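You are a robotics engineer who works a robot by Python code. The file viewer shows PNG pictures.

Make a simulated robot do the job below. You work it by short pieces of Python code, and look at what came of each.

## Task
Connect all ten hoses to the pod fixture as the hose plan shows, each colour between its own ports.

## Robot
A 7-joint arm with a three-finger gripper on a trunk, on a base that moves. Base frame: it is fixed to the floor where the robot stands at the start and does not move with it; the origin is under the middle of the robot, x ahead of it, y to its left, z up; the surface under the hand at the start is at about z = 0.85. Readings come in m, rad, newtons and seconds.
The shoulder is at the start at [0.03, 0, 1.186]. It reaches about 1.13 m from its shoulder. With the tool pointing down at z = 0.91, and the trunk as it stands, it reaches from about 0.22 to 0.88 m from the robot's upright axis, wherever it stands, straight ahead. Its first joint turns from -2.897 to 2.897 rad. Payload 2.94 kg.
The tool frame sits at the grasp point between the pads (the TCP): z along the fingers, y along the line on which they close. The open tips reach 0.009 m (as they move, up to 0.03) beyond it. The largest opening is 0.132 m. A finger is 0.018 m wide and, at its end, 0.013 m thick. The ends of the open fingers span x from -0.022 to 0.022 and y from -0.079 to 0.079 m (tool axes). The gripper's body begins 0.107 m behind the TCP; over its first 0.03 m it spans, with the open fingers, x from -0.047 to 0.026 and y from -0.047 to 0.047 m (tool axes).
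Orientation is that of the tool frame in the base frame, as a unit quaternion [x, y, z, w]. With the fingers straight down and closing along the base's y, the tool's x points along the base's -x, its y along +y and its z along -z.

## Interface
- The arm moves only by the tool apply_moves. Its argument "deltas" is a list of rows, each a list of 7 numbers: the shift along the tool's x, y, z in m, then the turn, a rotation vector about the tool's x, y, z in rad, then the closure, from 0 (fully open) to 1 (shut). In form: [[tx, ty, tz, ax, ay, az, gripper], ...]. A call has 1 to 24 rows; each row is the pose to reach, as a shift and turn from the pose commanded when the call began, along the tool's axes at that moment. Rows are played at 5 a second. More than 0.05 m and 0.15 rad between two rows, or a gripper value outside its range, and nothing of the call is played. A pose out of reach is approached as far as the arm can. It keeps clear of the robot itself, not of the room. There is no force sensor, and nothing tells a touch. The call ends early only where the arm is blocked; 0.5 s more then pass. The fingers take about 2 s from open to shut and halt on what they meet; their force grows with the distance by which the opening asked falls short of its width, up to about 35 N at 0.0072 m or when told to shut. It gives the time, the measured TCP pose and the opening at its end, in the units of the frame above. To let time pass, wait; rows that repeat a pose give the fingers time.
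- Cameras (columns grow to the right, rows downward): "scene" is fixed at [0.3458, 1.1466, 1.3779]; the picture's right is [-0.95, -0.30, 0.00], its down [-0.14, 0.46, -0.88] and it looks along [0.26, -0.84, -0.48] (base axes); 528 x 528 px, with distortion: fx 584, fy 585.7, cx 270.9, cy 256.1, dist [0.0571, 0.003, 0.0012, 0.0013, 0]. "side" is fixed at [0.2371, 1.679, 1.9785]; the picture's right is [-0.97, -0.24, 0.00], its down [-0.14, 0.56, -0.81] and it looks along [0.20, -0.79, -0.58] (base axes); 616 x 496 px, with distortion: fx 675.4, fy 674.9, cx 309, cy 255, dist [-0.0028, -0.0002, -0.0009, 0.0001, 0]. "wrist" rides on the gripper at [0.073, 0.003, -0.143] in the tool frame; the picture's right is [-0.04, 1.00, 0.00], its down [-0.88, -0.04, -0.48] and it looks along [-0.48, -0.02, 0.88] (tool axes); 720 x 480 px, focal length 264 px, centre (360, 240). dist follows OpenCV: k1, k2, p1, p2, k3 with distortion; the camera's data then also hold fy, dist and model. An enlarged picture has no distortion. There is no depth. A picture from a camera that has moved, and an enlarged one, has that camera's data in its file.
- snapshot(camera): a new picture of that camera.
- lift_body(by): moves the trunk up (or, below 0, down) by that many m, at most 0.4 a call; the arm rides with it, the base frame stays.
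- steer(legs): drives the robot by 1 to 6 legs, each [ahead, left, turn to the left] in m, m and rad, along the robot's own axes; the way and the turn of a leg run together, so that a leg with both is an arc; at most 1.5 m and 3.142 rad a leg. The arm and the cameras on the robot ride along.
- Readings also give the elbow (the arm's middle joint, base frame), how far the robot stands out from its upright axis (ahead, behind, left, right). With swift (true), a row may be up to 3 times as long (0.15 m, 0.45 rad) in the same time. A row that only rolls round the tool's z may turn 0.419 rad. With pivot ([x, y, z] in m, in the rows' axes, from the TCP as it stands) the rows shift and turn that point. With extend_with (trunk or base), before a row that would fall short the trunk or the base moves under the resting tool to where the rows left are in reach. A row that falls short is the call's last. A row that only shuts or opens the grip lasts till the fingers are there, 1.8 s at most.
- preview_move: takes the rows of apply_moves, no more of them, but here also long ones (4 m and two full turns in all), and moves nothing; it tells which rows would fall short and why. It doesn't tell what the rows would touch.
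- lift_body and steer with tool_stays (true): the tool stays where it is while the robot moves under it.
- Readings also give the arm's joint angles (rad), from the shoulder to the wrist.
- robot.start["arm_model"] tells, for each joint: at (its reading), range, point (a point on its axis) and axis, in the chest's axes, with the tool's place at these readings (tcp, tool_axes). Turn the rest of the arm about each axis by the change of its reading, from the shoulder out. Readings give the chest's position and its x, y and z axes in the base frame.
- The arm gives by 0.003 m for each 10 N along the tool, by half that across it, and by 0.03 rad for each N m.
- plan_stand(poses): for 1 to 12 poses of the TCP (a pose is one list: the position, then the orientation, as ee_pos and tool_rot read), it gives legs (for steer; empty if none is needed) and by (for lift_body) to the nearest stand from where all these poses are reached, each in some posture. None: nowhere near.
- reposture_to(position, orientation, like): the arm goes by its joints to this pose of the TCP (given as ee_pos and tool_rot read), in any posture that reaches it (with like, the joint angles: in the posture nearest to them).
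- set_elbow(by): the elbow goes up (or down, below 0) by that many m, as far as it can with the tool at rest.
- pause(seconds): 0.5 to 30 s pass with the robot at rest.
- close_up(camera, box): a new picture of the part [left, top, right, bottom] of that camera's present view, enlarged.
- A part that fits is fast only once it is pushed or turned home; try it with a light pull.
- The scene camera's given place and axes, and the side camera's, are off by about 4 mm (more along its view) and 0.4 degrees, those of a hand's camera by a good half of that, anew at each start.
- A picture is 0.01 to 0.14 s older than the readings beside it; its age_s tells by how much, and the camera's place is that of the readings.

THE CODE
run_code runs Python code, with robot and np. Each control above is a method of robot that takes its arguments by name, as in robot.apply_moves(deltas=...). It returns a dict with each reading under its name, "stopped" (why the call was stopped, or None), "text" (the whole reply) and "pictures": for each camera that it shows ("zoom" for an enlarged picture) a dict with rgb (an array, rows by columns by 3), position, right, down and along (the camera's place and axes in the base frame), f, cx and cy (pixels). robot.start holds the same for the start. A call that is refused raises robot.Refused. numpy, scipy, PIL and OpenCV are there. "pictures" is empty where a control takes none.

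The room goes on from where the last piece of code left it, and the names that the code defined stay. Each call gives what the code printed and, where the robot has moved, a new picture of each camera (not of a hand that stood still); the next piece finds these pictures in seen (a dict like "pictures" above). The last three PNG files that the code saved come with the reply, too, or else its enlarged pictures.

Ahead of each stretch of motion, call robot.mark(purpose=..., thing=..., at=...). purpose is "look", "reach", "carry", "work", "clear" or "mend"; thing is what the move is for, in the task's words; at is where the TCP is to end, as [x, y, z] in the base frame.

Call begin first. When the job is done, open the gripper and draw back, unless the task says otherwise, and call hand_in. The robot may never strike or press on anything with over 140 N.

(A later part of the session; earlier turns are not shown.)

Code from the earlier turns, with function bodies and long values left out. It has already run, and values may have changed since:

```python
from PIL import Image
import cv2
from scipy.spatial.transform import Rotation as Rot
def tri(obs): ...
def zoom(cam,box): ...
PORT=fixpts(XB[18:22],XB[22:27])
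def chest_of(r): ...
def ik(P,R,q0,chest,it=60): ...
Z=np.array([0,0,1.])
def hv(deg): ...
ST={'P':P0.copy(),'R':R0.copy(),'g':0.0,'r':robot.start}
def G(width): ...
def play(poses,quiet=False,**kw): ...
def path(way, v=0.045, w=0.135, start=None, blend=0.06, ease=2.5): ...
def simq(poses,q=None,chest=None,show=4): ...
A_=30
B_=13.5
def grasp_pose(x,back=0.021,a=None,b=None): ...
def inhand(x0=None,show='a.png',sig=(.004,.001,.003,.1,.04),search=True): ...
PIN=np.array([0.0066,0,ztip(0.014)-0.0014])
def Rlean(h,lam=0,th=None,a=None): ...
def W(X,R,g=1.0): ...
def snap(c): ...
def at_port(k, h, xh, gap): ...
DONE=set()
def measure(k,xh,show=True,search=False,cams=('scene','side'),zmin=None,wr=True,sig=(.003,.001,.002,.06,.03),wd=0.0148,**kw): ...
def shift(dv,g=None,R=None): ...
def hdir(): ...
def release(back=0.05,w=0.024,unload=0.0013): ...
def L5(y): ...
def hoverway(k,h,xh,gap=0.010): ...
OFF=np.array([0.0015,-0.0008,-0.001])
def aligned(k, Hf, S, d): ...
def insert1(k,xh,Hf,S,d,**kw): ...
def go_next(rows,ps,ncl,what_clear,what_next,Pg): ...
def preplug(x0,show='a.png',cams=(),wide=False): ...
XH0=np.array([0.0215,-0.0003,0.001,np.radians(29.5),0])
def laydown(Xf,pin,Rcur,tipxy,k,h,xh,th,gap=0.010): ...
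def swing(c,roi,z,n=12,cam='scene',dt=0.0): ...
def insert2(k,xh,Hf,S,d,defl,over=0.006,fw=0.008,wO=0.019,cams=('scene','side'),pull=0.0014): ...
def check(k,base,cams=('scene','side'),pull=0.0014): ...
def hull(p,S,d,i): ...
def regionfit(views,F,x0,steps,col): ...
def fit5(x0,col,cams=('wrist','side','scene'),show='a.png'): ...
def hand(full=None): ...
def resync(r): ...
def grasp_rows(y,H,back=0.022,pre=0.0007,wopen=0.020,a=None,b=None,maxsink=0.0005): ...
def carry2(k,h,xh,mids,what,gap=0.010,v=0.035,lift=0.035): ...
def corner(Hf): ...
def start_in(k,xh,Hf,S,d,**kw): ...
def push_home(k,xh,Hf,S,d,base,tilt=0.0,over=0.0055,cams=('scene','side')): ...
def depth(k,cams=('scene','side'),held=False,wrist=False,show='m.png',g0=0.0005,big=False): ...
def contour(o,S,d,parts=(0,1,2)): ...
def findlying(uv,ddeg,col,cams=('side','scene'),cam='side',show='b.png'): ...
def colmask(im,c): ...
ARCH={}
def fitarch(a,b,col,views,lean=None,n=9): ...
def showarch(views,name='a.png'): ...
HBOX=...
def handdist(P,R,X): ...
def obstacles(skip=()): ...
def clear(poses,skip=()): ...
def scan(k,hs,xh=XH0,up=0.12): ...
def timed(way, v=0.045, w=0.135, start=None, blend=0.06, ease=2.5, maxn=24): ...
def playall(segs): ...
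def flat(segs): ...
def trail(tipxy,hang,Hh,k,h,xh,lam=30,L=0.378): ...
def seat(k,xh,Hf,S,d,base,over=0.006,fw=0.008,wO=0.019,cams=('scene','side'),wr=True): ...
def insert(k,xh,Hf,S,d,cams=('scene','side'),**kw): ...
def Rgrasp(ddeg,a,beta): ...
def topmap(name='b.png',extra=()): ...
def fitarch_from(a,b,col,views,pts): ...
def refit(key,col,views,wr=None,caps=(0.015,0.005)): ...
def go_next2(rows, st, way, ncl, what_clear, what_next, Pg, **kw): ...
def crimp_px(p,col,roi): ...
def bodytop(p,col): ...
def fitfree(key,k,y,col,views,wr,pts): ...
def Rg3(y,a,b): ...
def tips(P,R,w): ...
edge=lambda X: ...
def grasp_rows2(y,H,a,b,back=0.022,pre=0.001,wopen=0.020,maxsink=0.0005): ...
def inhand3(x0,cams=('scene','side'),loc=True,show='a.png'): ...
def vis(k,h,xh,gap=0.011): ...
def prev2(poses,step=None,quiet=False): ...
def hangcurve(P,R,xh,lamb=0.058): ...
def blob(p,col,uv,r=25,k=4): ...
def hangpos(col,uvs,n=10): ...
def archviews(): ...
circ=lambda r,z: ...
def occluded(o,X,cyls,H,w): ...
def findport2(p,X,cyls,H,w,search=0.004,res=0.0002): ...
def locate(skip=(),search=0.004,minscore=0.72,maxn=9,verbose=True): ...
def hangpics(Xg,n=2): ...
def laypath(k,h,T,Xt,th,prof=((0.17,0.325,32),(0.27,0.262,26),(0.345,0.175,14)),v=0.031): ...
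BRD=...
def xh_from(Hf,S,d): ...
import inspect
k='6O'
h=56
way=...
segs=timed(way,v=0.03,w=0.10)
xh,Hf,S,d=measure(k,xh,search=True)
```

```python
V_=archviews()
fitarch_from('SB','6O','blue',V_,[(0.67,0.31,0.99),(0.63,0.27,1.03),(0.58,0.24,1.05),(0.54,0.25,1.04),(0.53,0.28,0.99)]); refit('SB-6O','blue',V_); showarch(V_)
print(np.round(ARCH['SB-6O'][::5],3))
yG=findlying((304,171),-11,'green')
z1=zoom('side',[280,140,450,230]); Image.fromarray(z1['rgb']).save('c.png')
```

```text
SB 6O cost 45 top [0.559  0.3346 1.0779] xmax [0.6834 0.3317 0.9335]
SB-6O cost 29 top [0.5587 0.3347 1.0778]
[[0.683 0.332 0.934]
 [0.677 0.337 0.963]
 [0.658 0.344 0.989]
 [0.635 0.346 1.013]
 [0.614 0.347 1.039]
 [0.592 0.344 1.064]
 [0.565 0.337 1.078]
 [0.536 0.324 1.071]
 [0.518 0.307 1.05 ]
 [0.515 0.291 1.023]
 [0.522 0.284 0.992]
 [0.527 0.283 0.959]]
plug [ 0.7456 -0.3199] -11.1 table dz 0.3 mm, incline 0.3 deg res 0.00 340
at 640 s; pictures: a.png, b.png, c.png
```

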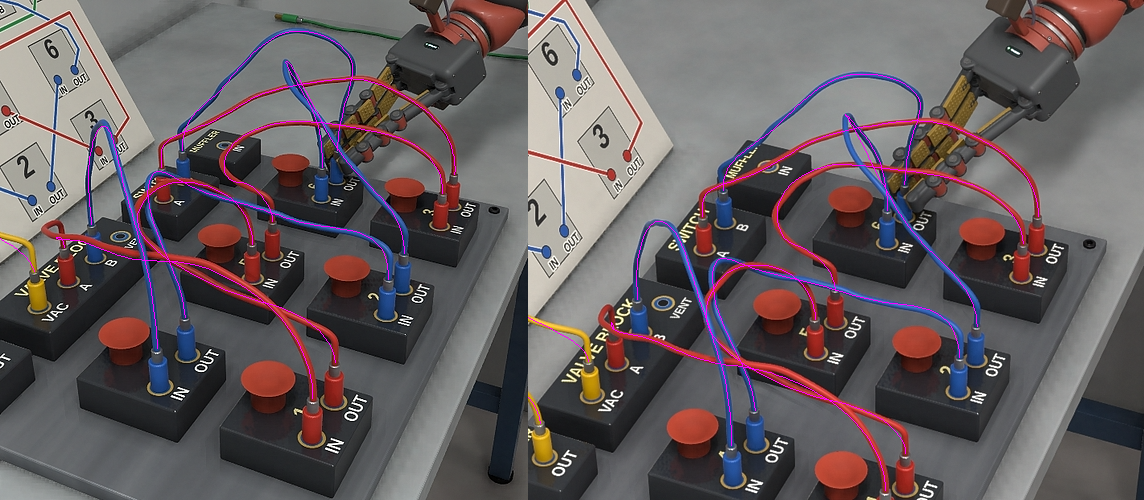

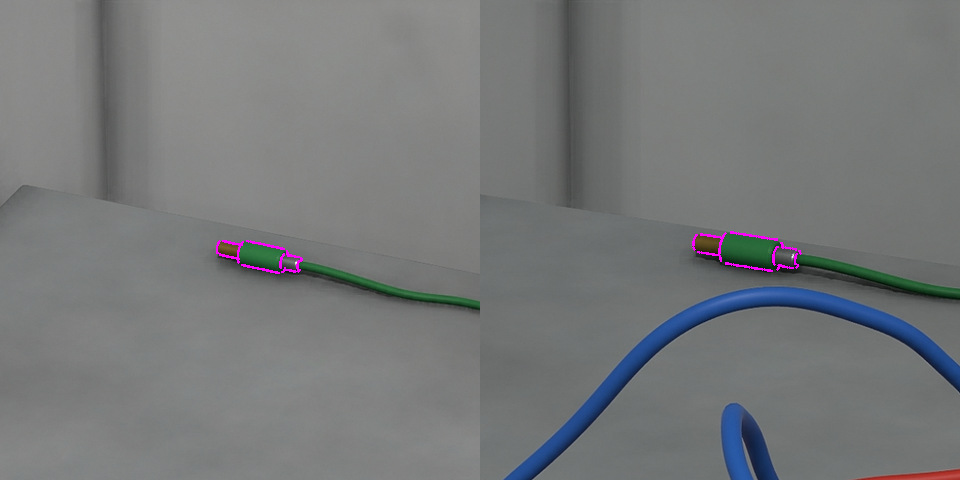

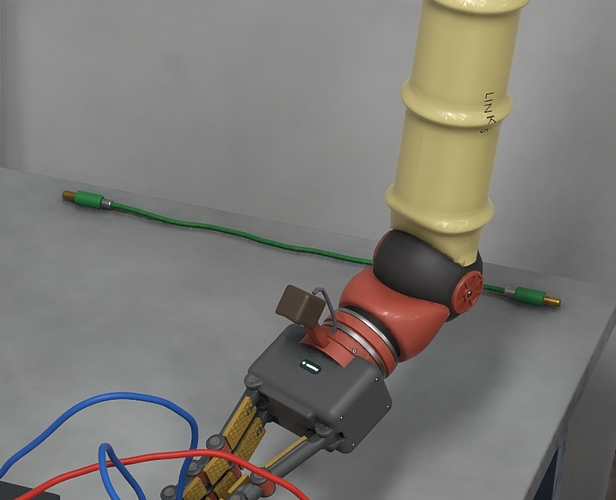

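```python
Pg,Rg=grasp_pose(yG[:3],back=0.0225); print(Pg,Rg[:,2],B_,A_)
rows,st,wb=release(unload=ST['pull'],back=0.05,w=0.021)
print(ST['P'],wb[0])
pre=(Pg-0.035*Rg[:,2],Rg,G(0.024))
way=[wb,(np.array([0.53,0.10,1.04]),Rlean(80,25),G(0.024)),(np.array([0.64,-0.14,1.03]),Rlean(130,62),G(0.024)),(Pg-0.08*Rg[:,2]+np.array([-0.02,0.02,0.0]),Rg,G(0.024)),pre]
ps=path(way[:1],start=st,ease=1.5)+flat(timed(way[1:],start=wb,w=0.125)); print(len(ps)); t=prev2(ps+[(Pg,Rg,0)]); print(clear(ps,skip=('6O',))); q=simq(ps+[(Pg,Rg,0)])
print(robot.plan_stand(poses=[list(Pg)+list(Rot.from_matrix(Rg).as_quat())])['text'])
```

```text
[ 0.728  -0.3226  0.882 ] [ 0.5296  0.1018 -0.8421] 13.5 30
[0.5175 0.2684 0.93  ] [0.4925 0.231  0.9545]
31
every row is in reach
{'SB-6O': 0, 'cups': 21, 'plug6I': 27, '2O-6I': 30}
0 [0.5125 0.261  0.9338] [0.06 0.11 1.07 1.89 2.07 1.09 0.08] 
4 [0.4979 0.2124 0.9667] [0.21 0.04 0.96 1.99 1.81 1.   0.17] 
8 [0.5246 0.1191 1.0274] [0.29 0.1  0.56 1.95 0.98 0.86 0.73] 
12 [0.5681 0.0168 1.0365] [0.32 0.23 0.43 1.74 0.49 0.92 0.78] 
16 [ 0.6017 -0.0563  1.0335] [0.34 0.32 0.39 1.62 0.23 0.91 0.68] 
20 [ 0.6347 -0.1294  1.0298] [0.36 0.38 0.37 1.53 0.02 0.85 0.54] 
24 [ 0.6532 -0.2281  0.9884] [ 0.55  0.39  0.46  1.53  0.33  0.52 -0.25] 
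28 [ 0.6855 -0.3172  0.9324] [ 0.72  0.53  0.63  1.25  0.93  0.56 -1.22] 
31 [ 0.728  -0.3226  0.882 ] [ 0.69  0.7   0.59  1.11  0.93  0.55 -1.2 ] 
legs: []
by: 0.0
at 640 s; pictures: scene, wrist, side
```

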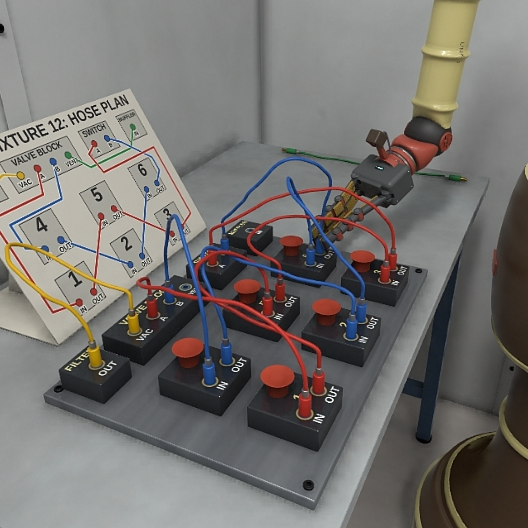

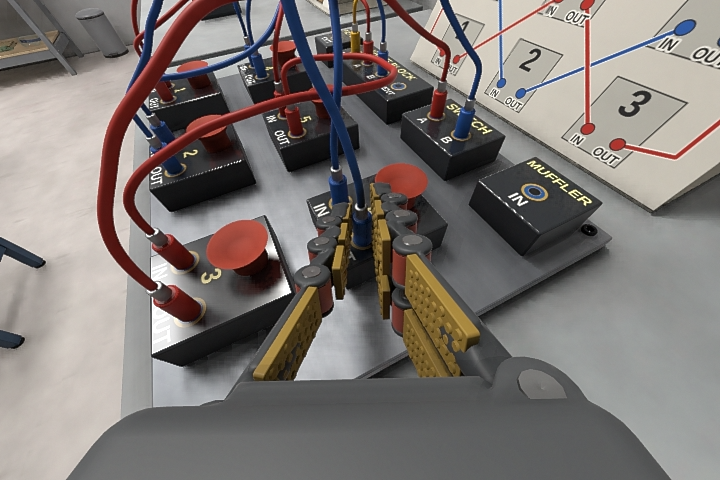

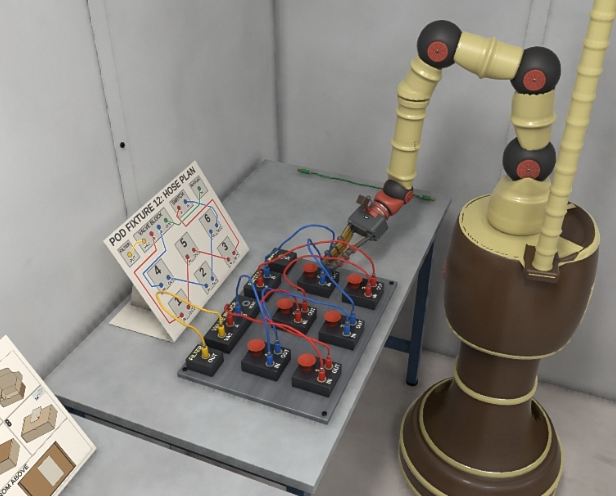

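```python
go_next2(rows,st,way,1,'blue plug seated in pod 6 OUT','far plug of the green hose',Pg,w=0.125)
y,H=fit5(yG[:3],'green')
```

```text
t 642.1 pos [0.4939 0.2285 0.9569] err mm [ 1.4 -2.5  2.4] rot mrad [-1.3 -4.5  6.2] w 0.0205 q [0.171, 0.04, 1.042, 1.979, 1.953, 1.091, 0.084] stopped None
t 646.0 pos [ 0.603  -0.0579  1.0341] err mm [ 1.3 -1.6  0.6] rot mrad [ 1.1 -2.7  2.2] w 0.0237 q [0.339, 0.293, 0.407, 1.618, 0.236, 0.911, 0.675] stopped None
t 649.1 pos [ 0.7121 -0.3274  0.9115] err mm [ 2.6 -1.2  0. ] rot mrad [ 1.5 -0.5  1.1] w 0.0237 q [0.709, 0.585, 0.648, 1.15, 0.906, 0.569, -1.189] stopped None
plug [ 0.7465 -0.3223] -10.8 table dz -0.2 mm, incline -0.5 deg res 0.07 160
at 649 s; pictures: scene, wrist, side, a.png
```

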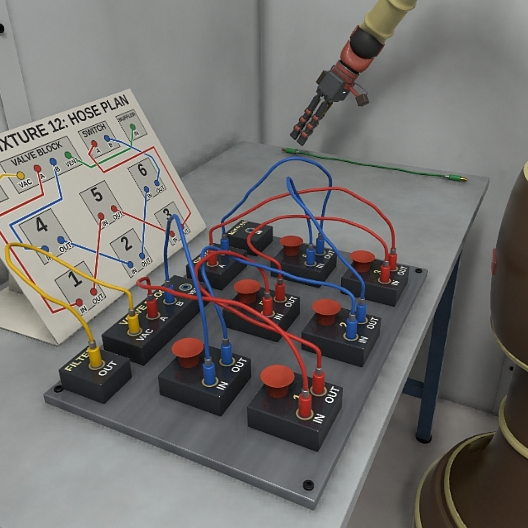

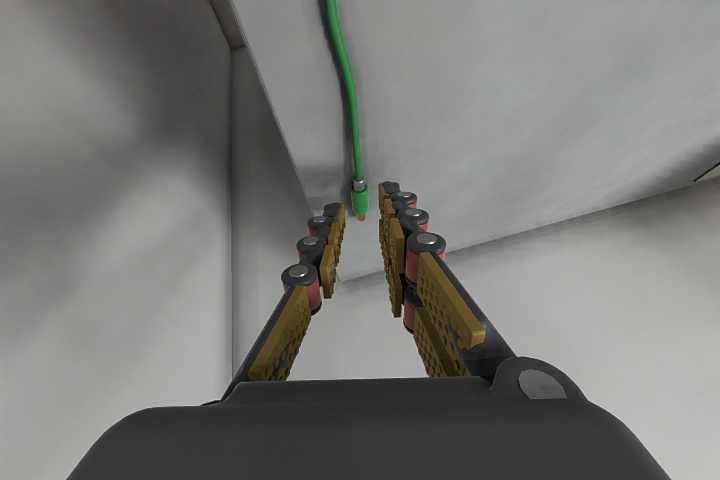

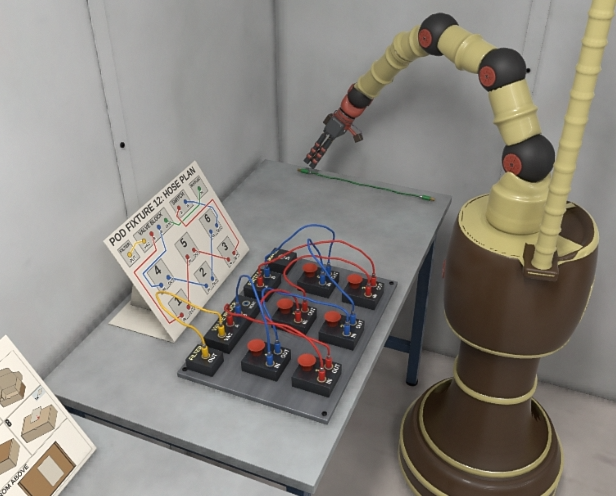

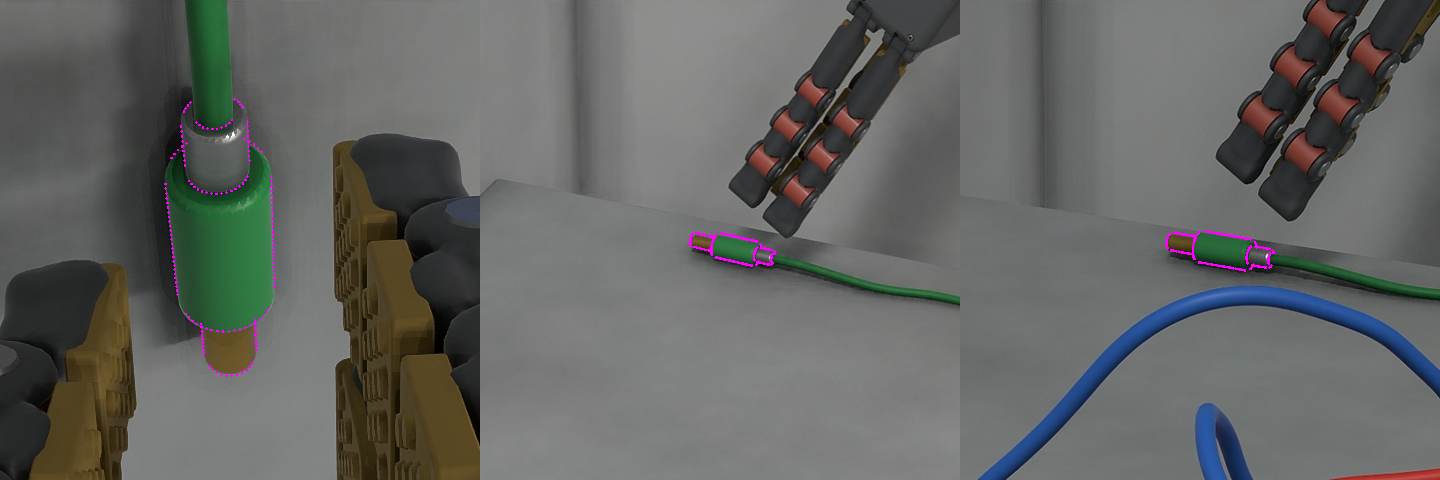

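```python
rows=grasp_rows(y,H,back=0.0225,pre=0.0015)
robot.mark(purpose='reach',thing='far plug of the green hose',at=[float(v) for v in rows[-1][0]])
play(rows); xh,H,vw=inhand(XH0.copy())
```

```text
room -1.0 sink -1.0 up 1.4
t 651.3 pos [ 0.7309 -0.3274  0.8831] err mm [ 2.  -3.   3.1] rot mrad [ 6.5 -2.3  7.7] w 0.0134 q [0.691, 0.674, 0.635, 1.077, 0.915, 0.565, -1.187] stopped None
in hand mm [21.36 -0.38  1.63] deg [29.3 -1.2] res 0.061 129 sd [0.8 0.  0.6 6.  2.1]
at 651 s; pictures: scene, wrist, side, a.png
```

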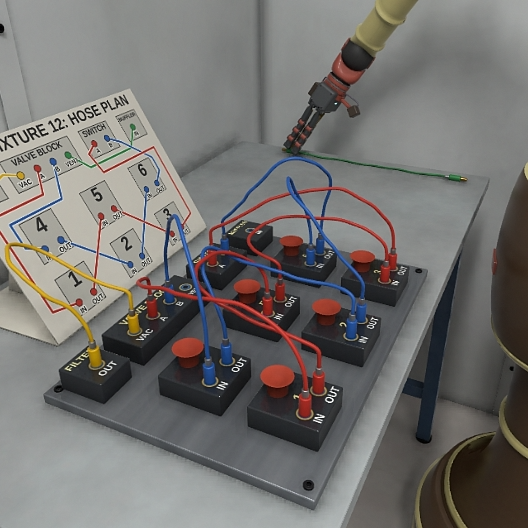

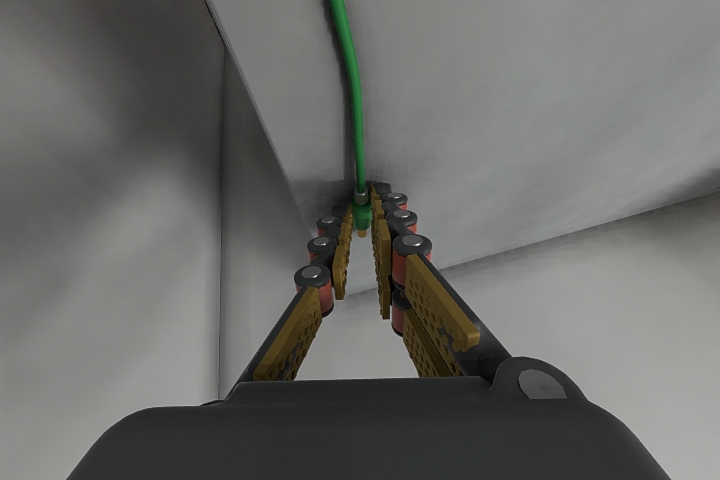

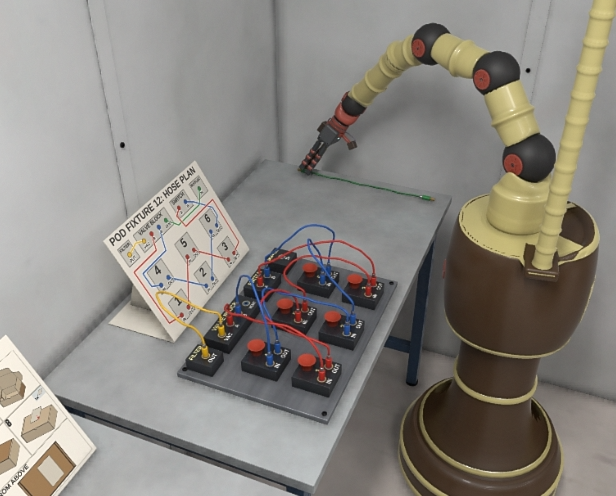

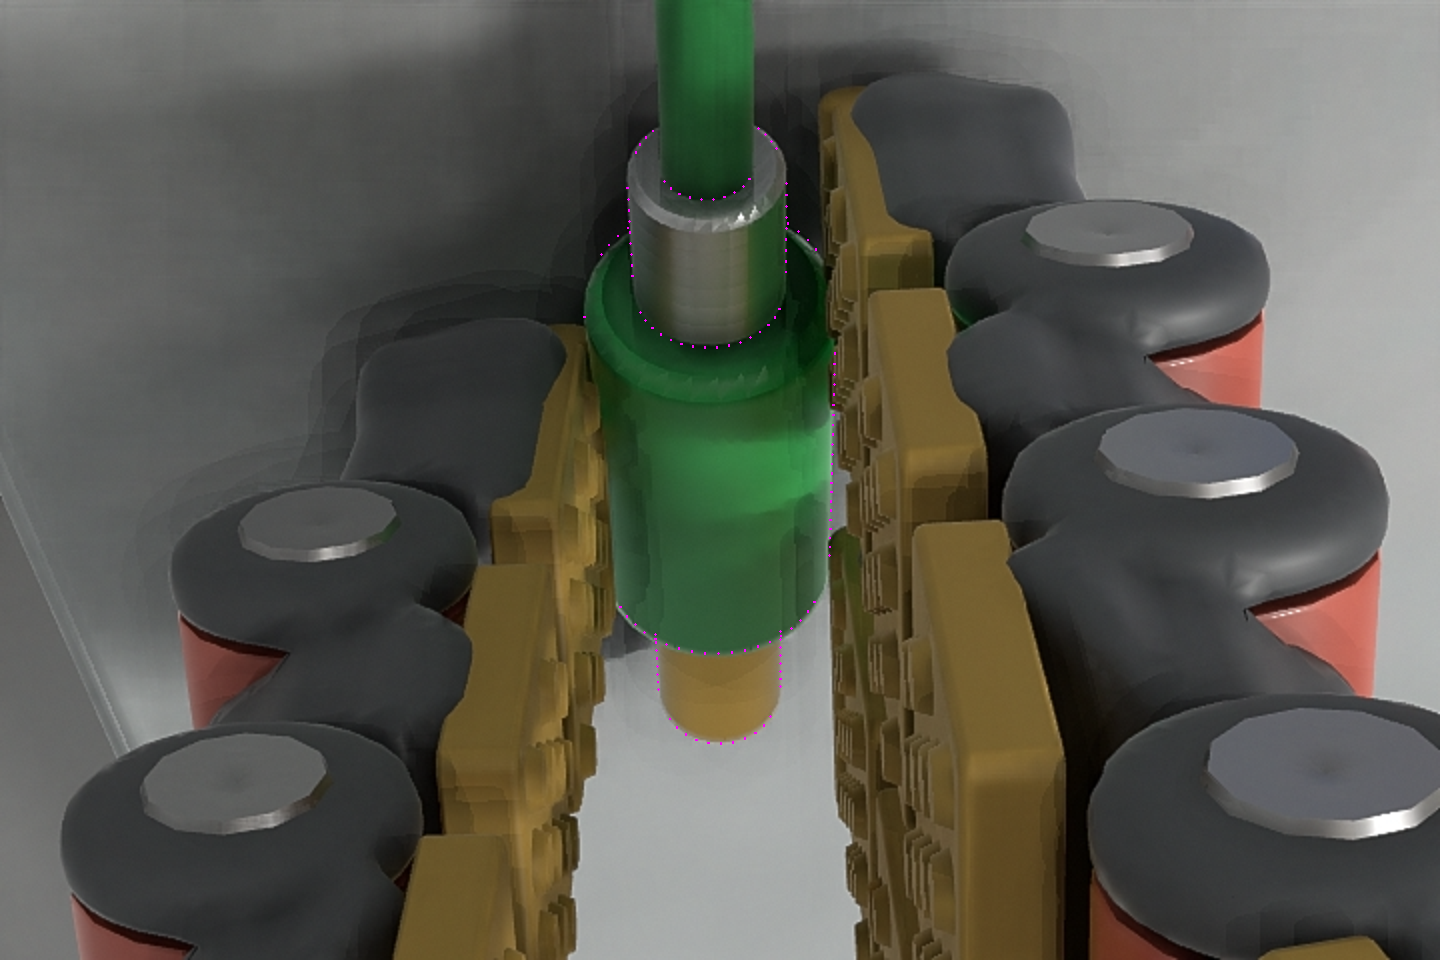

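```python
V_=archviews(); refit('SB-6O','blue',V_); refit('SA-3O','red',V_)
for hh in range(100,141,5):
    P,R,_=at_port('VENT',hh,xh,-0.0145); q_,e_=ik(P,R,np.array([0.2,0.6,0.6,1.0,1.0,1.5,0.0]),chest_of(ST['r']))
    print(hh,clear([(P,R,1)]),'above',clear([(P+Z*z,R,1) for z in np.arange(0,0.12,0.01)]),'board %.3f'%handdist(P,R,BRD).min(),np.round(q_,2),round(e_,4))
print(np.round(ARCH['SA-3O'][:16:3],3)); print(np.round(ARCH['5O-3I'][::5],3))
```

```text
SB-6O cost 29 top [0.5587 0.3341 1.0777]
SA-3O cost 22 top [0.5122 0.323  1.0305]
100 {'SA-3O': 0, 'SB-6O': 0, 'plugSA': 0, 'plugSB': 10, 'plugVB': 25, 'VB-4I': 31} above {'SA-3O': 0, 'SB-6O': 0, 'plugSA': 0, 'plugSB': 10, 'plugVB': 25, 'VB-4I': 31} board 0.078 [-0.17  0.82  0.59  1.01  1.22  1.19  0.77] 0.0
105 {'SA-3O': 0, 'plugSA': 0, 'SB-6O': 5, 'plugSB': 9, 'plugVB': 23, 'VB-4I': 29} above {'SA-3O': 0, 'plugSA': 0, 'SB-6O': 5, 'plugSB': 9, 'plugVB': 23, 'VB-4I': 29} board 0.059 [-0.17  0.88  0.55  0.94  1.15  1.26  0.79] 0.0
110 {'SA-3O': 0, 'plugSA': 0, 'plugSB': 11, 'SB-6O': 14, 'plugVB': 22, 'VB-4I': 28} above {'SA-3O': 0, 'plugSA': 0, 'plugSB': 11, 'SB-6O': 14, 'plugVB': 22, 'VB-4I': 28} board 0.039 [-0.18  0.95  0.5   0.87  1.08  1.33  0.81] 0.0001
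115 {'SA-3O': 0, 'plugSA': 0, 'plugSB': 18, 'plugVB': 20, 'SB-6O': 23, 'VB-4I': 26} above {'SA-3O': 0, 'plugSA': 0, 'plugSB': 18, 'plugVB': 20, 'SB-6O': 23, 'VB-4I': 26} board 0.019 [-0.18  1.02  0.45  0.79  1.03  1.42  0.83] 0.0001
120 {'plugSA': 2, 'SA-3O': 5, 'plugVB': 18, 'VB-4I': 24, 'plugSB': 26, 'SB-6O': 31} above {'plugSA': 2, 'SA-3O': 5, 'plugVB': 18, 'VB-4I': 24, 'plugSB': 26, 'SB-6O': 31} board 0.005 [-0.19  1.11  0.39  0.71  0.98  1.5   0.85] 0.0
125 {'plugSA': 8, 'SA-3O': 10, 'plugVB': 15, 'VB-4I': 21, 'plugSB': 34} above {'plugSA': 8, 'SA-3O': 10, 'plugVB': 15, 'VB-4I': 21, 'plugSB': 34} board 0.000 [-0.2   1.2   0.32  0.62  0.93  1.59  0.87] 0.0
130 {'plugVB': 13, 'plugSA': 15, 'SA-3O': 16, 'VB-4I': 19} above {'plugVB': 13, 'plugSA': 15, 'SA-3O': 16, 'VB-4I': 19} board 0.000 [-0.21  1.31  0.23  0.51  0.9   1.69  0.89] 0.0
135 {'plugVB': 11, 'VB-4I': 17, 'plugSA': 21, 'SA-3O': 21} above {'plugVB': 11, 'VB-4I': 17, 'plugSA': 21, 'SA-3O': 21} board 0.000 [-0.23  1.48  0.1   0.37  0.87  1.82  0.94] 0.0
140 {'plugVB': 10, 'VB-4I': 15, 'SA-3O': 27, 'plugSA': 28} above {'plugVB': 10, 'VB-4I': 15, 'SA-3O': 27, 'plugSA': 28} board 0.000 [-0.24  1.58 -0.11  0.47  0.83  1.86  0.89] 0.0099
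[[0.69  0.373 0.934]
 [0.688 0.377 0.95 ]
 [0.681 0.384 0.966]
 [0.668 0.386 0.977]
 [0.651 0.382 0.986]
 [0.633 0.374 0.994]]
[[0.553 0.443 0.934]
 [0.564 0.441 0.958]
 [0.587 0.429 0.961]
 [0.609 0.403 0.951]
 [0.621 0.372 0.955]
 [0.613 0.344 0.965]
 [0.587 0.33  0.976]
 [0.554 0.339 0.987]
 [0.519 0.339 0.989]
 [0.482 0.334 0.984]
 [0.445 0.339 0.979]
 [0.419 0.344 0.958]]
at 651 s; pictures: 2894_zoom.png, 2895_zoom.png
```

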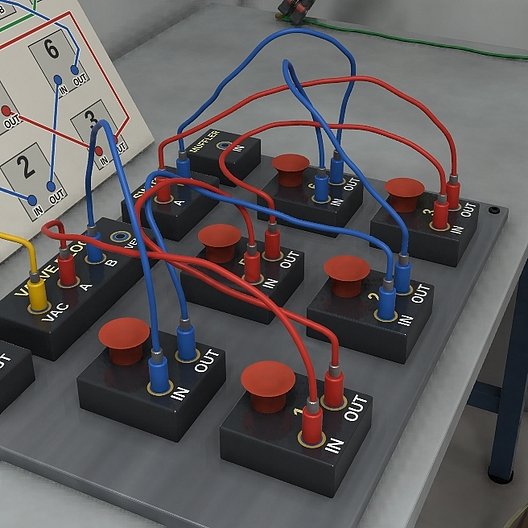

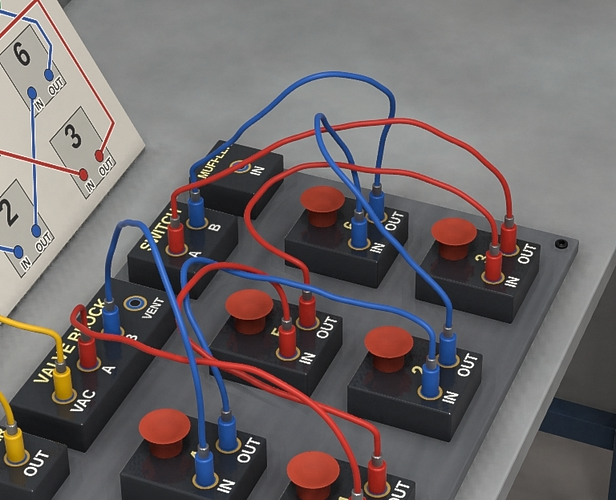

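```python
print(HBOX); print(BRD.shape, BRD.min(0), BRD.max(0))
for hh in range(-60,100,10):
    P,R,_=at_port('VENT',hh,xh,-0.0145)
    print(hh,clear([(P,R,1)]))
print(np.round(ARCH['1O-5I'][::5],3)); print(np.round(ARCH['4O-2I'][::5],3)); print(np.round(ARCH['VB-4I'][::5],3))
```

```text
[((-0.024, -0.027, -0.04), (0.024, 0.027, 0.028)), ((-0.024, -0.045, -0.107), (0.024, 0.045, -0.04)), ((-0.026, -0.047, -0.18), (0.026, 0.047, -0.107)), ((-0.047, -0.025, -0.165), (-0.026, 0.025, -0.107)), ((-0.036, -0.036, -0.27), (0.036, 0.036, -0.18)), ((0.026, -0.008, -0.185), (0.07, 0.008, -0.15)), ((0.06, -0.016, -0.172), (0.095, 0.02, -0.135)), ((-0.045, -0.045, -0.315), (0.045, 0.045, -0.225))]
(500, 3) [0.787 0.148 0.852] [0.992 0.581 1.11 ]
-60 {'4O-2I': 0, '1O-5I': 0, 'VA-1I': 0, 'VB-4I': 0, 'plugVB': 0, 'plugVA': 2, 'cups': 24, 'plug4O': 26, 'plugVAC': 28, 'F-VAC': 33}
-50 {'4O-2I': 0, '1O-5I': 0, 'VA-1I': 0, 'VB-4I': 0, 'plugVB': 0, 'cups': 15, 'plugVA': 15, 'plug4O': 25, 'plug4I': 39}
-40 {'4O-2I': 0, '1O-5I': 0, 'VA-1I': 0, 'plugVB': 3, 'cups': 8, 'VB-4I': 8, 'plug4O': 24, 'plug5I': 27, 'plugVA': 29}
-30 {'4O-2I': 0, '1O-5I': 0, 'plugVB': 6, 'cups': 6, 'VB-4I': 12, 'plug5I': 15, 'VA-1I': 28, '5O-3I': 33, 'plug5O': 37}
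-20 {'4O-2I': 0, '1O-5I': 0, 'plug5I': 5, 'plugVB': 8, 'cups': 8, '5O-3I': 13, 'VB-4I': 14, 'plug5O': 25, '2O-6I': 35}
-10 {'4O-2I': 0, '1O-5I': 0, '5O-3I': 0, 'plug5I': 4, '2O-6I': 6, 'plug5O': 8, 'plugVB': 9, 'cups': 10, 'VB-4I': 15}
0 {'4O-2I': 0, '1O-5I': 0, '5O-3I': 0, '2O-6I': 0, 'plug5I': 5, 'plug5O': 5, 'plugVB': 9, 'cups': 10, 'VB-4I': 14, 'SA-3O': 29}
10 {'5O-3I': 0, '2O-6I': 0, 'plug5O': 4, '1O-5I': 6, 'plugVB': 8, 'cups': 8, '4O-2I': 10, 'VB-4I': 13, 'SA-3O': 19, 'plug5I': 21}
20 {'5O-3I': 0, '2O-6I': 0, 'SA-3O': 5, 'cups': 6, 'plugVB': 9, 'plug5O': 10, 'VB-4I': 15, 'SB-6O': 24, '1O-5I': 28, 'plug5I': 31, '4O-2I': 32, 'plugSA': 32}
30 {'5O-3I': 0, '2O-6I': 0, 'SA-3O': 0, 'SB-6O': 0, 'cups': 4, 'plugVB': 12, 'VB-4I': 18, 'plugSA': 19, 'plug5O': 25, 'plug6I': 33}
40 {'5O-3I': 0, '2O-6I': 0, 'SA-3O': 0, 'SB-6O': 0, 'plugSA': 6, 'cups': 7, 'plugVB': 17, 'VB-4I': 22, 'plugSB': 30, 'plug6I': 33, 'plug5O': 39}
50 {'5O-3I': 0, 'SA-3O': 0, 'SB-6O': 0, 'plugSA': 0, '2O-6I': 0, 'plugSB': 15, 'cups': 20, 'plugVB': 21, 'VB-4I': 27, 'plug6I': 35}
60 {'5O-3I': 0, 'SA-3O': 0, 'SB-6O': 0, 'plugSA': 0, 'plugSB': 10, '2O-6I': 19, 'plugVB': 24, 'VB-4I': 30, 'cups': 33}
70 {'5O-3I': 0, 'SA-3O': 0, 'SB-6O': 0, 'plugSA': 0, 'plugSB': 13, 'plugVB': 26, 'VB-4I': 32}
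80 {'SA-3O': 0, 'SB-6O': 0, 'plugSA': 0, 'plugSB': 14, '5O-3I': 18, 'plugVB': 27, 'VB-4I': 33}
90 {'SA-3O': 0, 'SB-6O': 0, 'plugSA': 0, 'plugSB': 13, 'plugVB': 27, 'VB-4I': 32, '5O-3I': 34}
[[0.453 0.62  0.934]
 [0.466 0.62  0.96 ]
 [0.493 0.626 0.978]
 [0.525 0.633 0.989]
 [0.556 0.633 1.   ]
 [0.587 0.623 1.008]
 [0.611 0.601 1.012]
 [0.619 0.57  1.014]
 [0.616 0.537 1.011]
 [0.602 0.509 1.001]
 [0.581 0.49  0.983]
 [0.564 0.484 0.957]]
[[0.577 0.601 0.934]
 [0.582 0.6   0.963]
 [0.596 0.593 0.991]
 [0.613 0.575 1.013]
 [0.623 0.545 1.022]
 [0.619 0.519 1.011]
 [0.599 0.501 0.99 ]
 [0.569 0.49  0.977]
 [0.536 0.485 0.968]
 [0.502 0.483 0.962]
 [0.466 0.482 0.961]
 [0.442 0.495 0.951]]
[[0.708 0.495 0.934]
 [0.706 0.499 0.962]
 [0.699 0.508 0.992]
 [0.69  0.518 1.02 ]
 [0.676 0.532 1.045]
 [0.659 0.552 1.065]
 [0.64  0.576 1.073]
 [0.622 0.603 1.067]
 [0.607 0.624 1.049]
 [0.593 0.637 1.023]
 [0.585 0.643 0.991]
 [0.583 0.643 0.958]]
at 651 s; pictures: none, as the robot has not moved
```

```python
k='VENT'; h=119; a_=np.degrees(xh[3])
T=PORT[k][:2]+0.375*hv(-107)[:2]; pinch_h=np.r_[T+np.array([0.068,0.04]),1.235]; print(T,pinch_h)
way1=[(ST['P']-0.05*ST['R'][:,2],ST['R'],1),W((0.62,-0.265,1.07),Rlean(160,76,172)),W((0.505,-0.185,1.21),Rlean(135,55,182))]
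way2=[W((0.53,-0.06,1.245),Rlean(120,42,205)),W(pinch_h,Rlean(112,31,238))]
p1=path(way1,v=0.036,w=0.11,ease=2.5); p2=path(way2,v=0.03,w=0.1,start=p1[-1],ease=6); print(len(p1),len(p2))
t=prev2(p1+p2); q=simq(p1+p2,show=3)
nB=np.array([-0.859,0.120,0.497]); B0=np.array([0.845,0.585,0.852])
def wristgap(ps): return min((np.linalg.norm(BRD-(p-0.27*r[:,2]),axis=1).min()-0.046) for p,r,g in ps)
print(clear(p1+p2),wristgap(p1+p2))
```

```text
[0.5923 0.0948] [0.6603 0.1348 1.235 ]
16 20
every row is in reach
0 [ 0.7253 -0.3251  0.8858] [ 0.69  0.66  0.64  1.09  0.91  0.55 -1.18] 
3 [ 0.683  -0.3159  0.9624] [ 0.71  0.49  0.6   1.25  0.76  0.62 -1.05] 
6 [ 0.6399 -0.2854  1.0516] [ 0.69  0.34  0.51  1.38  0.5   0.77 -0.8 ] 
9 [ 0.5924 -0.2543  1.1277] [ 0.71  0.28  0.42  1.4   0.41  1.07 -0.64] 
12 [ 0.5408 -0.2226  1.1907] [ 0.77  0.3   0.34  1.37  0.46  1.45 -0.53] 
15 [ 0.5098 -0.2036  1.2285] [ 0.8   0.3   0.31  1.36  0.5   1.65 -0.46] 
18 [ 0.5135 -0.188   1.2316] [ 0.78  0.32  0.31  1.36  0.52  1.69 -0.42] 
21 [ 0.5246 -0.1412  1.2408] [ 0.73  0.37  0.3   1.35  0.61  1.81 -0.28] 
24 [ 0.5445 -0.0775  1.25  ] [ 0.65  0.42  0.31  1.37  0.75  1.92 -0.1 ] 
27 [ 0.5899 -0.0076  1.2446] [0.53 0.49 0.3  1.35 0.87 1.92 0.09] 
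30 [0.6361 0.0608 1.2381] [0.4  0.57 0.28 1.3  1.   1.92 0.28] 
33 [0.6638 0.1018 1.2341] [0.34 0.64 0.27 1.25 1.08 1.92 0.39] 
35 [0.6691 0.1096 1.2334] [0.32 0.65 0.26 1.24 1.1  1.92 0.41] 
{} 0.3524600832957493
at 651 s; pictures: scene, wrist, side
```

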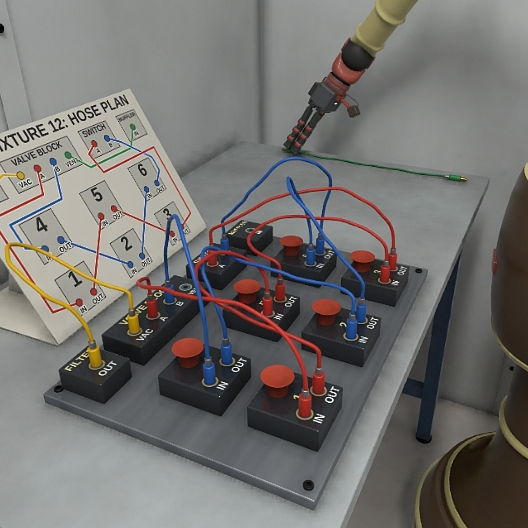

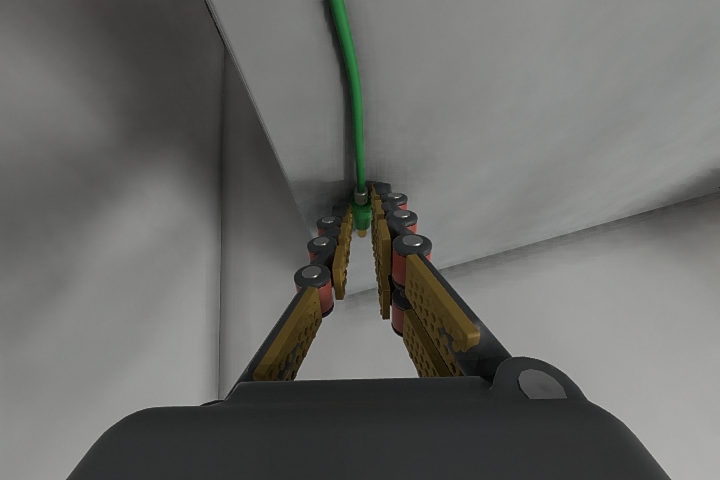

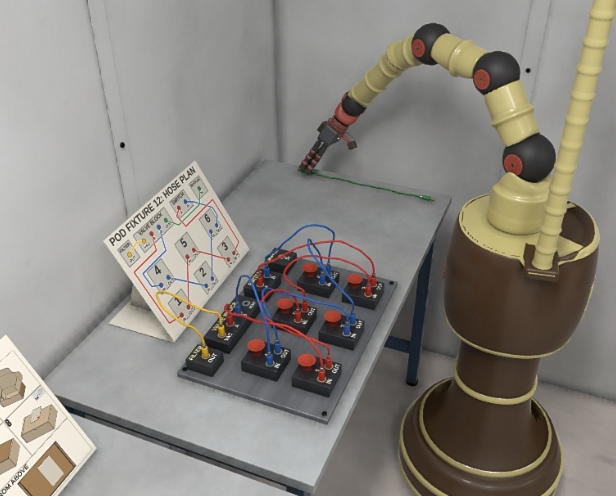

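```python
robot.mark(purpose='carry',thing='green hose to VALVE BLOCK VENT',at=[float(v) for v in at_port(k,h,xh,-0.0145)[0]])
play(p1); play(p2)
Xg=np.r_[T,0.89]; zs,zd=hangpics(Xg)
```

```text
t 655.2 pos [ 0.511  -0.2071  1.2296] err mm [ 1.2 -3.5  1.1] rot mrad [-0.3 -7.   2.2] w 0.0134 q [0.812, 0.295, 0.328, 1.351, 0.499, 1.656, -0.475] stopped None
t 659.6 pos [0.67   0.1083 1.2345] err mm [ 0.9 -1.3  1.1] rot mrad [ 2.4 -3.6 -3.3] w 0.0134 q [0.333, 0.628, 0.279, 1.248, 1.096, 1.923, 0.407] stopped None
at 661 s; pictures: scene, wrist, side, a.png
```

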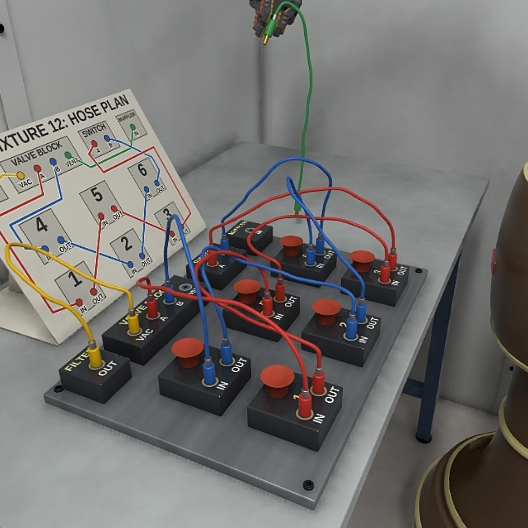

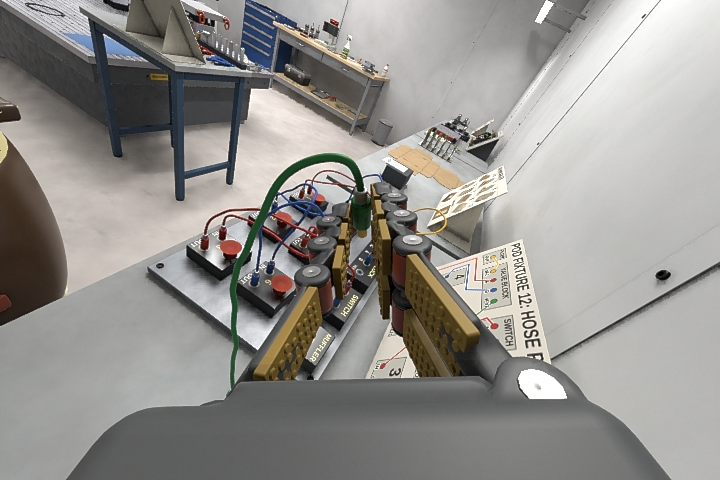

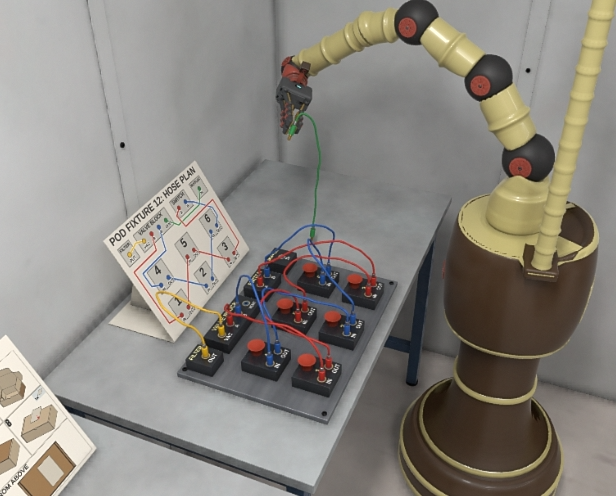

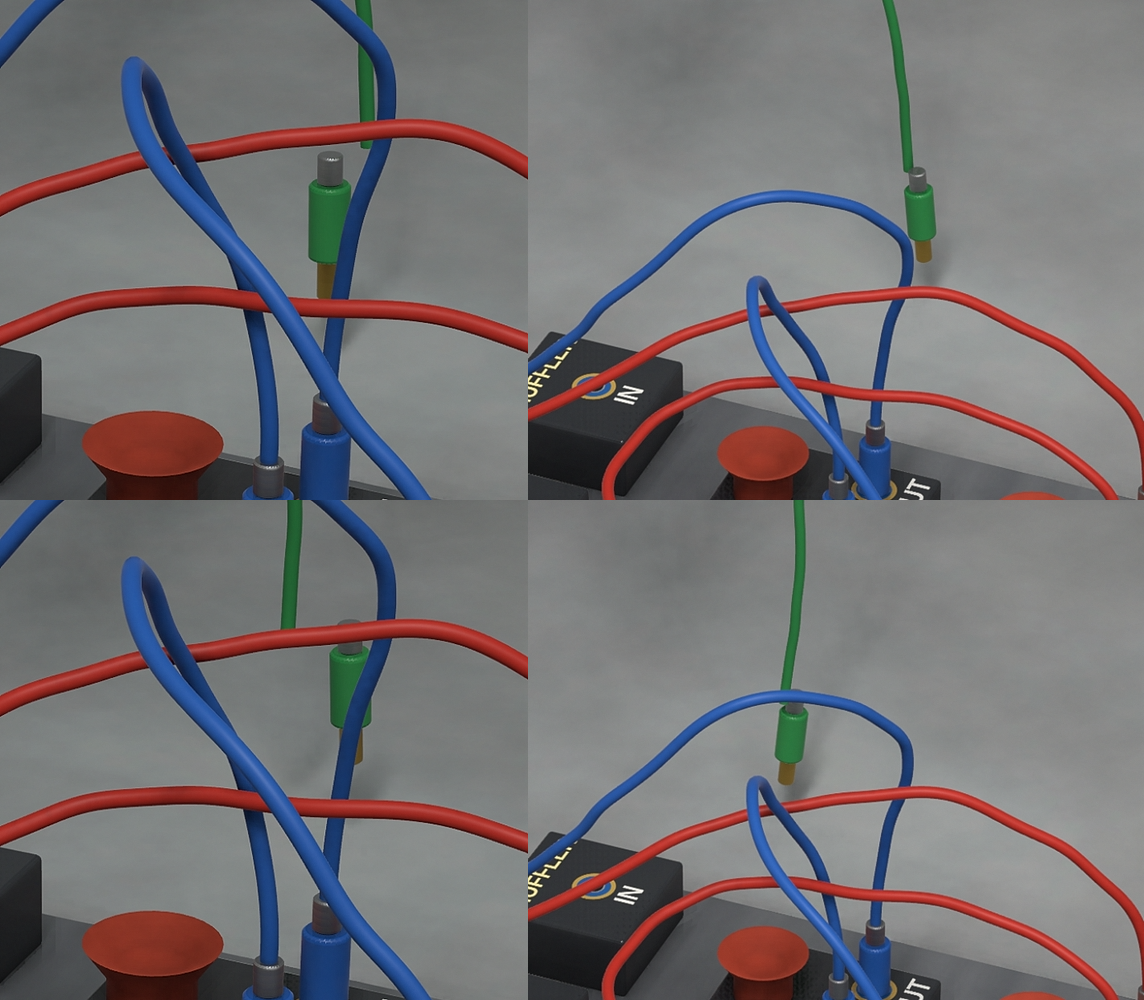

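```python
def greentip(p):
    m=colmask(p['rgb'],'green').astype(np.uint8); big=cv2.morphologyEx(m,cv2.MORPH_OPEN,np.ones((13,13),np.uint8)); ys,xs=np.nonzero(big); 
    return (xs.mean()+.5,ys.mean()+.5) if len(xs)>30 else None
out=[]
for i in range(7):
    zs,zd=hangpics(Xg,n=1); a,b=greentip(zs),greentip(zd)
    if a and b: X,e=tri([(zs,a),(zd,b)]); print(np.round(a),np.round(b),np.round(X,3),np.round(e,3))
```

```text
[244. 140.] [337. 251.] [0.553 0.248 0.995] [0.01 0.01]
[300. 176.] [353. 251.] [0.553 0.193 0.96 ] [0.006 0.006]
[326. 175.] [340. 245.] [0.554 0.182 0.955] [0.001 0.001]
[296. 166.] [285. 243.] [0.569 0.193 0.962] [0.009 0.009]
[272. 165.] [283. 245.] [0.572 0.197 0.963] [0.005 0.005]
[272. 164.] [304. 246.] [0.567 0.201 0.965] [0.001 0.001]
[271. 163.] [304. 247.] [0.566 0.204 0.967] [0.001 0.001]
at 671 s; pictures: a.png
```

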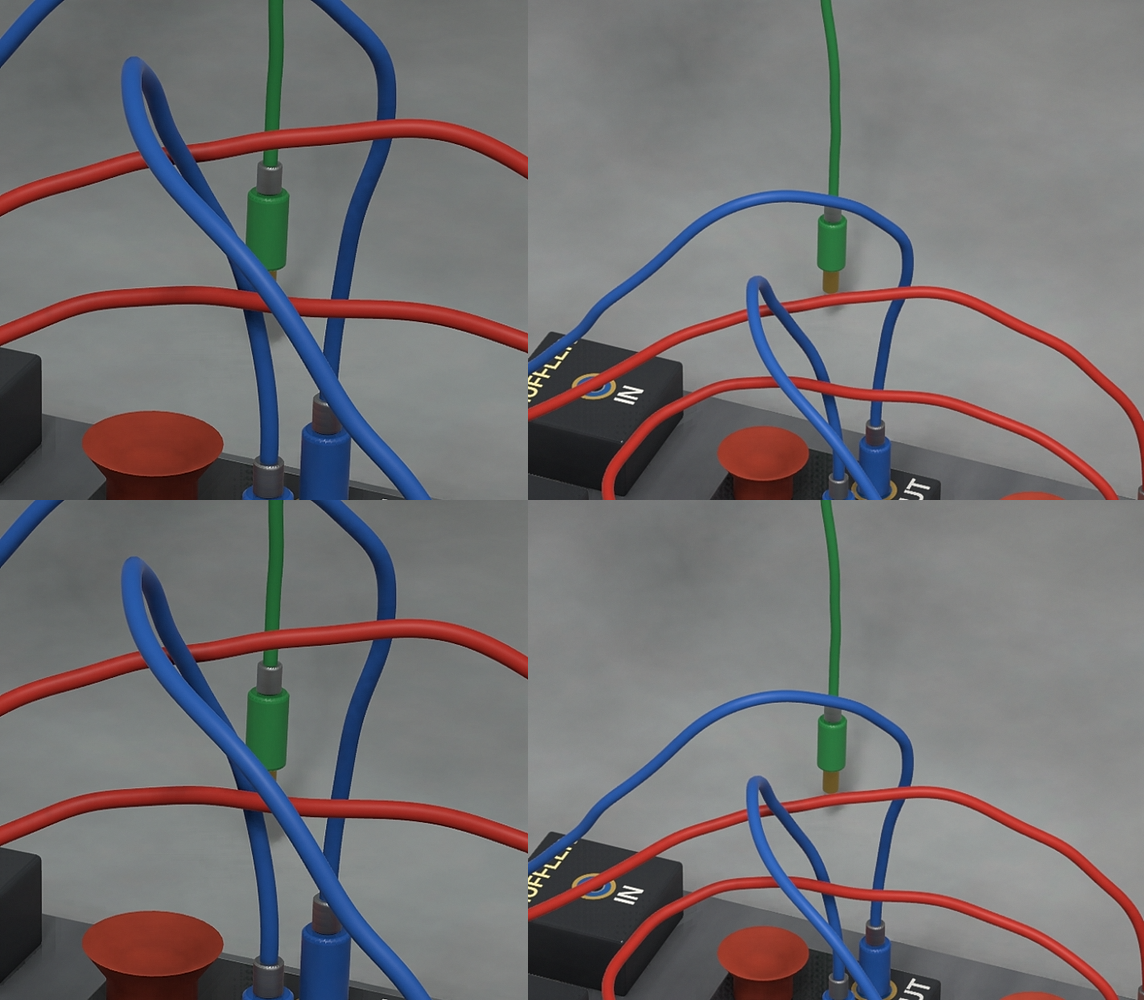

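```python
X1,e1=tri([(zs,(268.5,195)),(zd,(304,219))]); X2,e2=tri([(zs,(266.5,263)),(zd,(303.3,265))]); print(X1,e1,X2,e2)
Xt=X2-Z*0.0148; print('tip',Xt,'pinch',ST['P']+ST['R']@PIN)
ps=laypath(k,h,T,Xt,245); print('wrist gap',wristgap(ps))
```

```text
[0.5917 0.0935 0.9073] [0.00010215985288143634, 0.00010215985288144137] [0.59   0.1008 0.8858] [0.00018351144708938995, 0.00018351144708943364]
tip [0.59   0.1008 0.871 ] pinch [0.6603 0.1348 1.235 ]
[0.666  0.1403 1.204 ]
[0.642  0.2574 1.175 ]
[0.6712 0.353  1.112 ]
[0.6931 0.4247 1.025 ]
[0.7045 0.4514 0.9722]
[0.7045 0.4514 0.9422]
18
0 [0.6702 0.1107 1.2275] [0.32 0.65 0.28 1.24 1.1  1.91 0.41] 
4 [0.6608 0.1947 1.1825] [0.2  0.67 0.33 1.27 1.11 1.85 0.33] 
8 [0.674  0.2993 1.1307] [0.03 0.75 0.33 1.22 1.16 1.73 0.38] 
12 [0.6997 0.3833 1.0487] [-0.1   0.91  0.29  1.08  1.13  1.58  0.56] 
16 [0.7169 0.4287 0.9552] [-0.19  1.1   0.22  0.91  0.99  1.48  0.83] 
17 [0.7169 0.4287 0.9491] [-0.19  1.11  0.22  0.9   0.99  1.47  0.83] 
every row is in reach
{'SA-3O': 12, 'plugSA': 16, 'VB-4I': 28, 'plugVB': 29, 'SB-6O': 32, 'plugSB': 34} board 0.014
wrist gap 0.0397778999863586
at 671 s; pictures: scene, wrist, side
```

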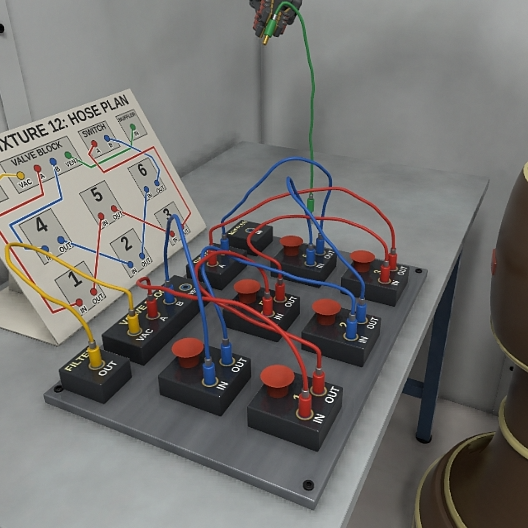

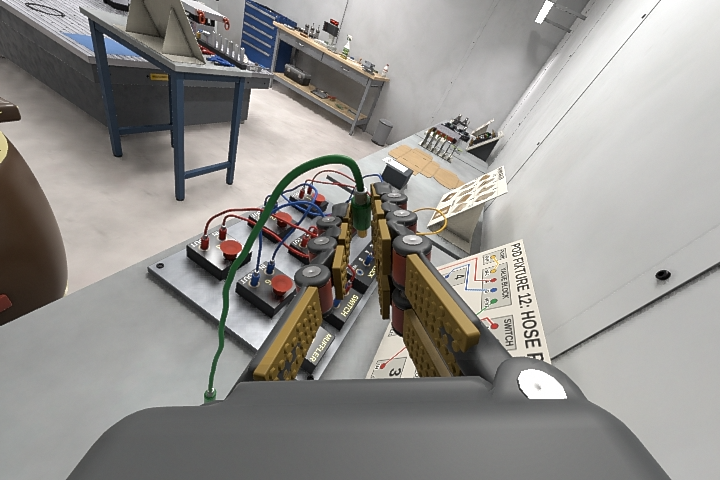

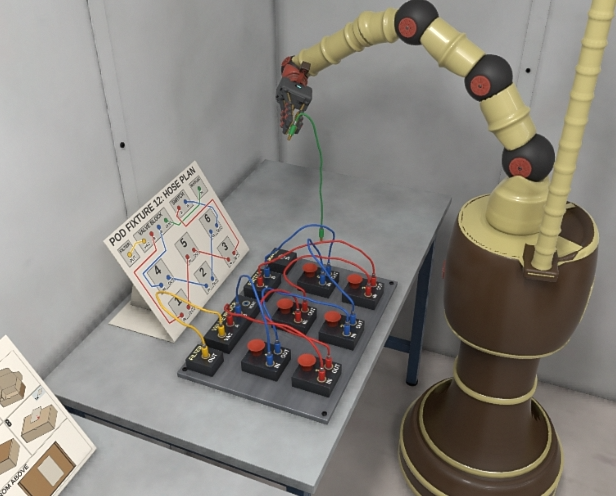

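```python
pinch=ST['P']+ST['R']@PIN
way=[W((0.668,0.138,1.204),ST['R'])]+[W(X,Rlean(hh,l,th,a=a_)) for X,hh,l,th in [((0.668,0.255,1.175),115,32,248),((0.688,0.352,1.112),117,26,255),((0.700,0.425,1.025),119,14,258)]]+hoverway(k,h,xh)
ps=path(way,v=0.028,blend=0.025,ease=2.5); print(len(ps)); simq(ps); t=prev2(ps); print(clear(ps),'wrist gap',wristgap(ps))
Ps,Rs,_=at_port(k,h,xh,-0.021); print(wristgap([(Ps+0.007*hv(h),Rs,1)]),wristgap([(Ps,Rs,1)])); t=prev2(ps[::2]+[(Ps+OFF,Rs,1)])
```

```text
20
0 [0.6704 0.1102 1.2283] [0.33 0.65 0.28 1.24 1.1  1.92 0.41] 
4 [0.6778 0.1795 1.185 ] [0.22 0.7  0.31 1.24 1.14 1.86 0.38] 
8 [0.6881 0.275  1.1434] [0.08 0.78 0.31 1.19 1.2  1.79 0.43] 
12 [0.7043 0.356  1.0781] [-0.05  0.91  0.28  1.08  1.18  1.68  0.56] 
16 [0.7154 0.4199 0.9945] [-0.17  1.05  0.22  0.95  1.03  1.52  0.79] 
19 [0.7169 0.4287 0.9491] [-0.19  1.11  0.22  0.9   0.99  1.47  0.83] 
every row is in reach
{'SA-3O': 12, 'plugSA': 16, 'VB-4I': 28, 'plugVB': 29, 'SB-6O': 32, 'plugSB': 34} wrist gap 0.0397778999863586
0.029616760988059293 0.026105938279788132
every row is in reach
at 671 s; pictures: scene, wrist, side
```

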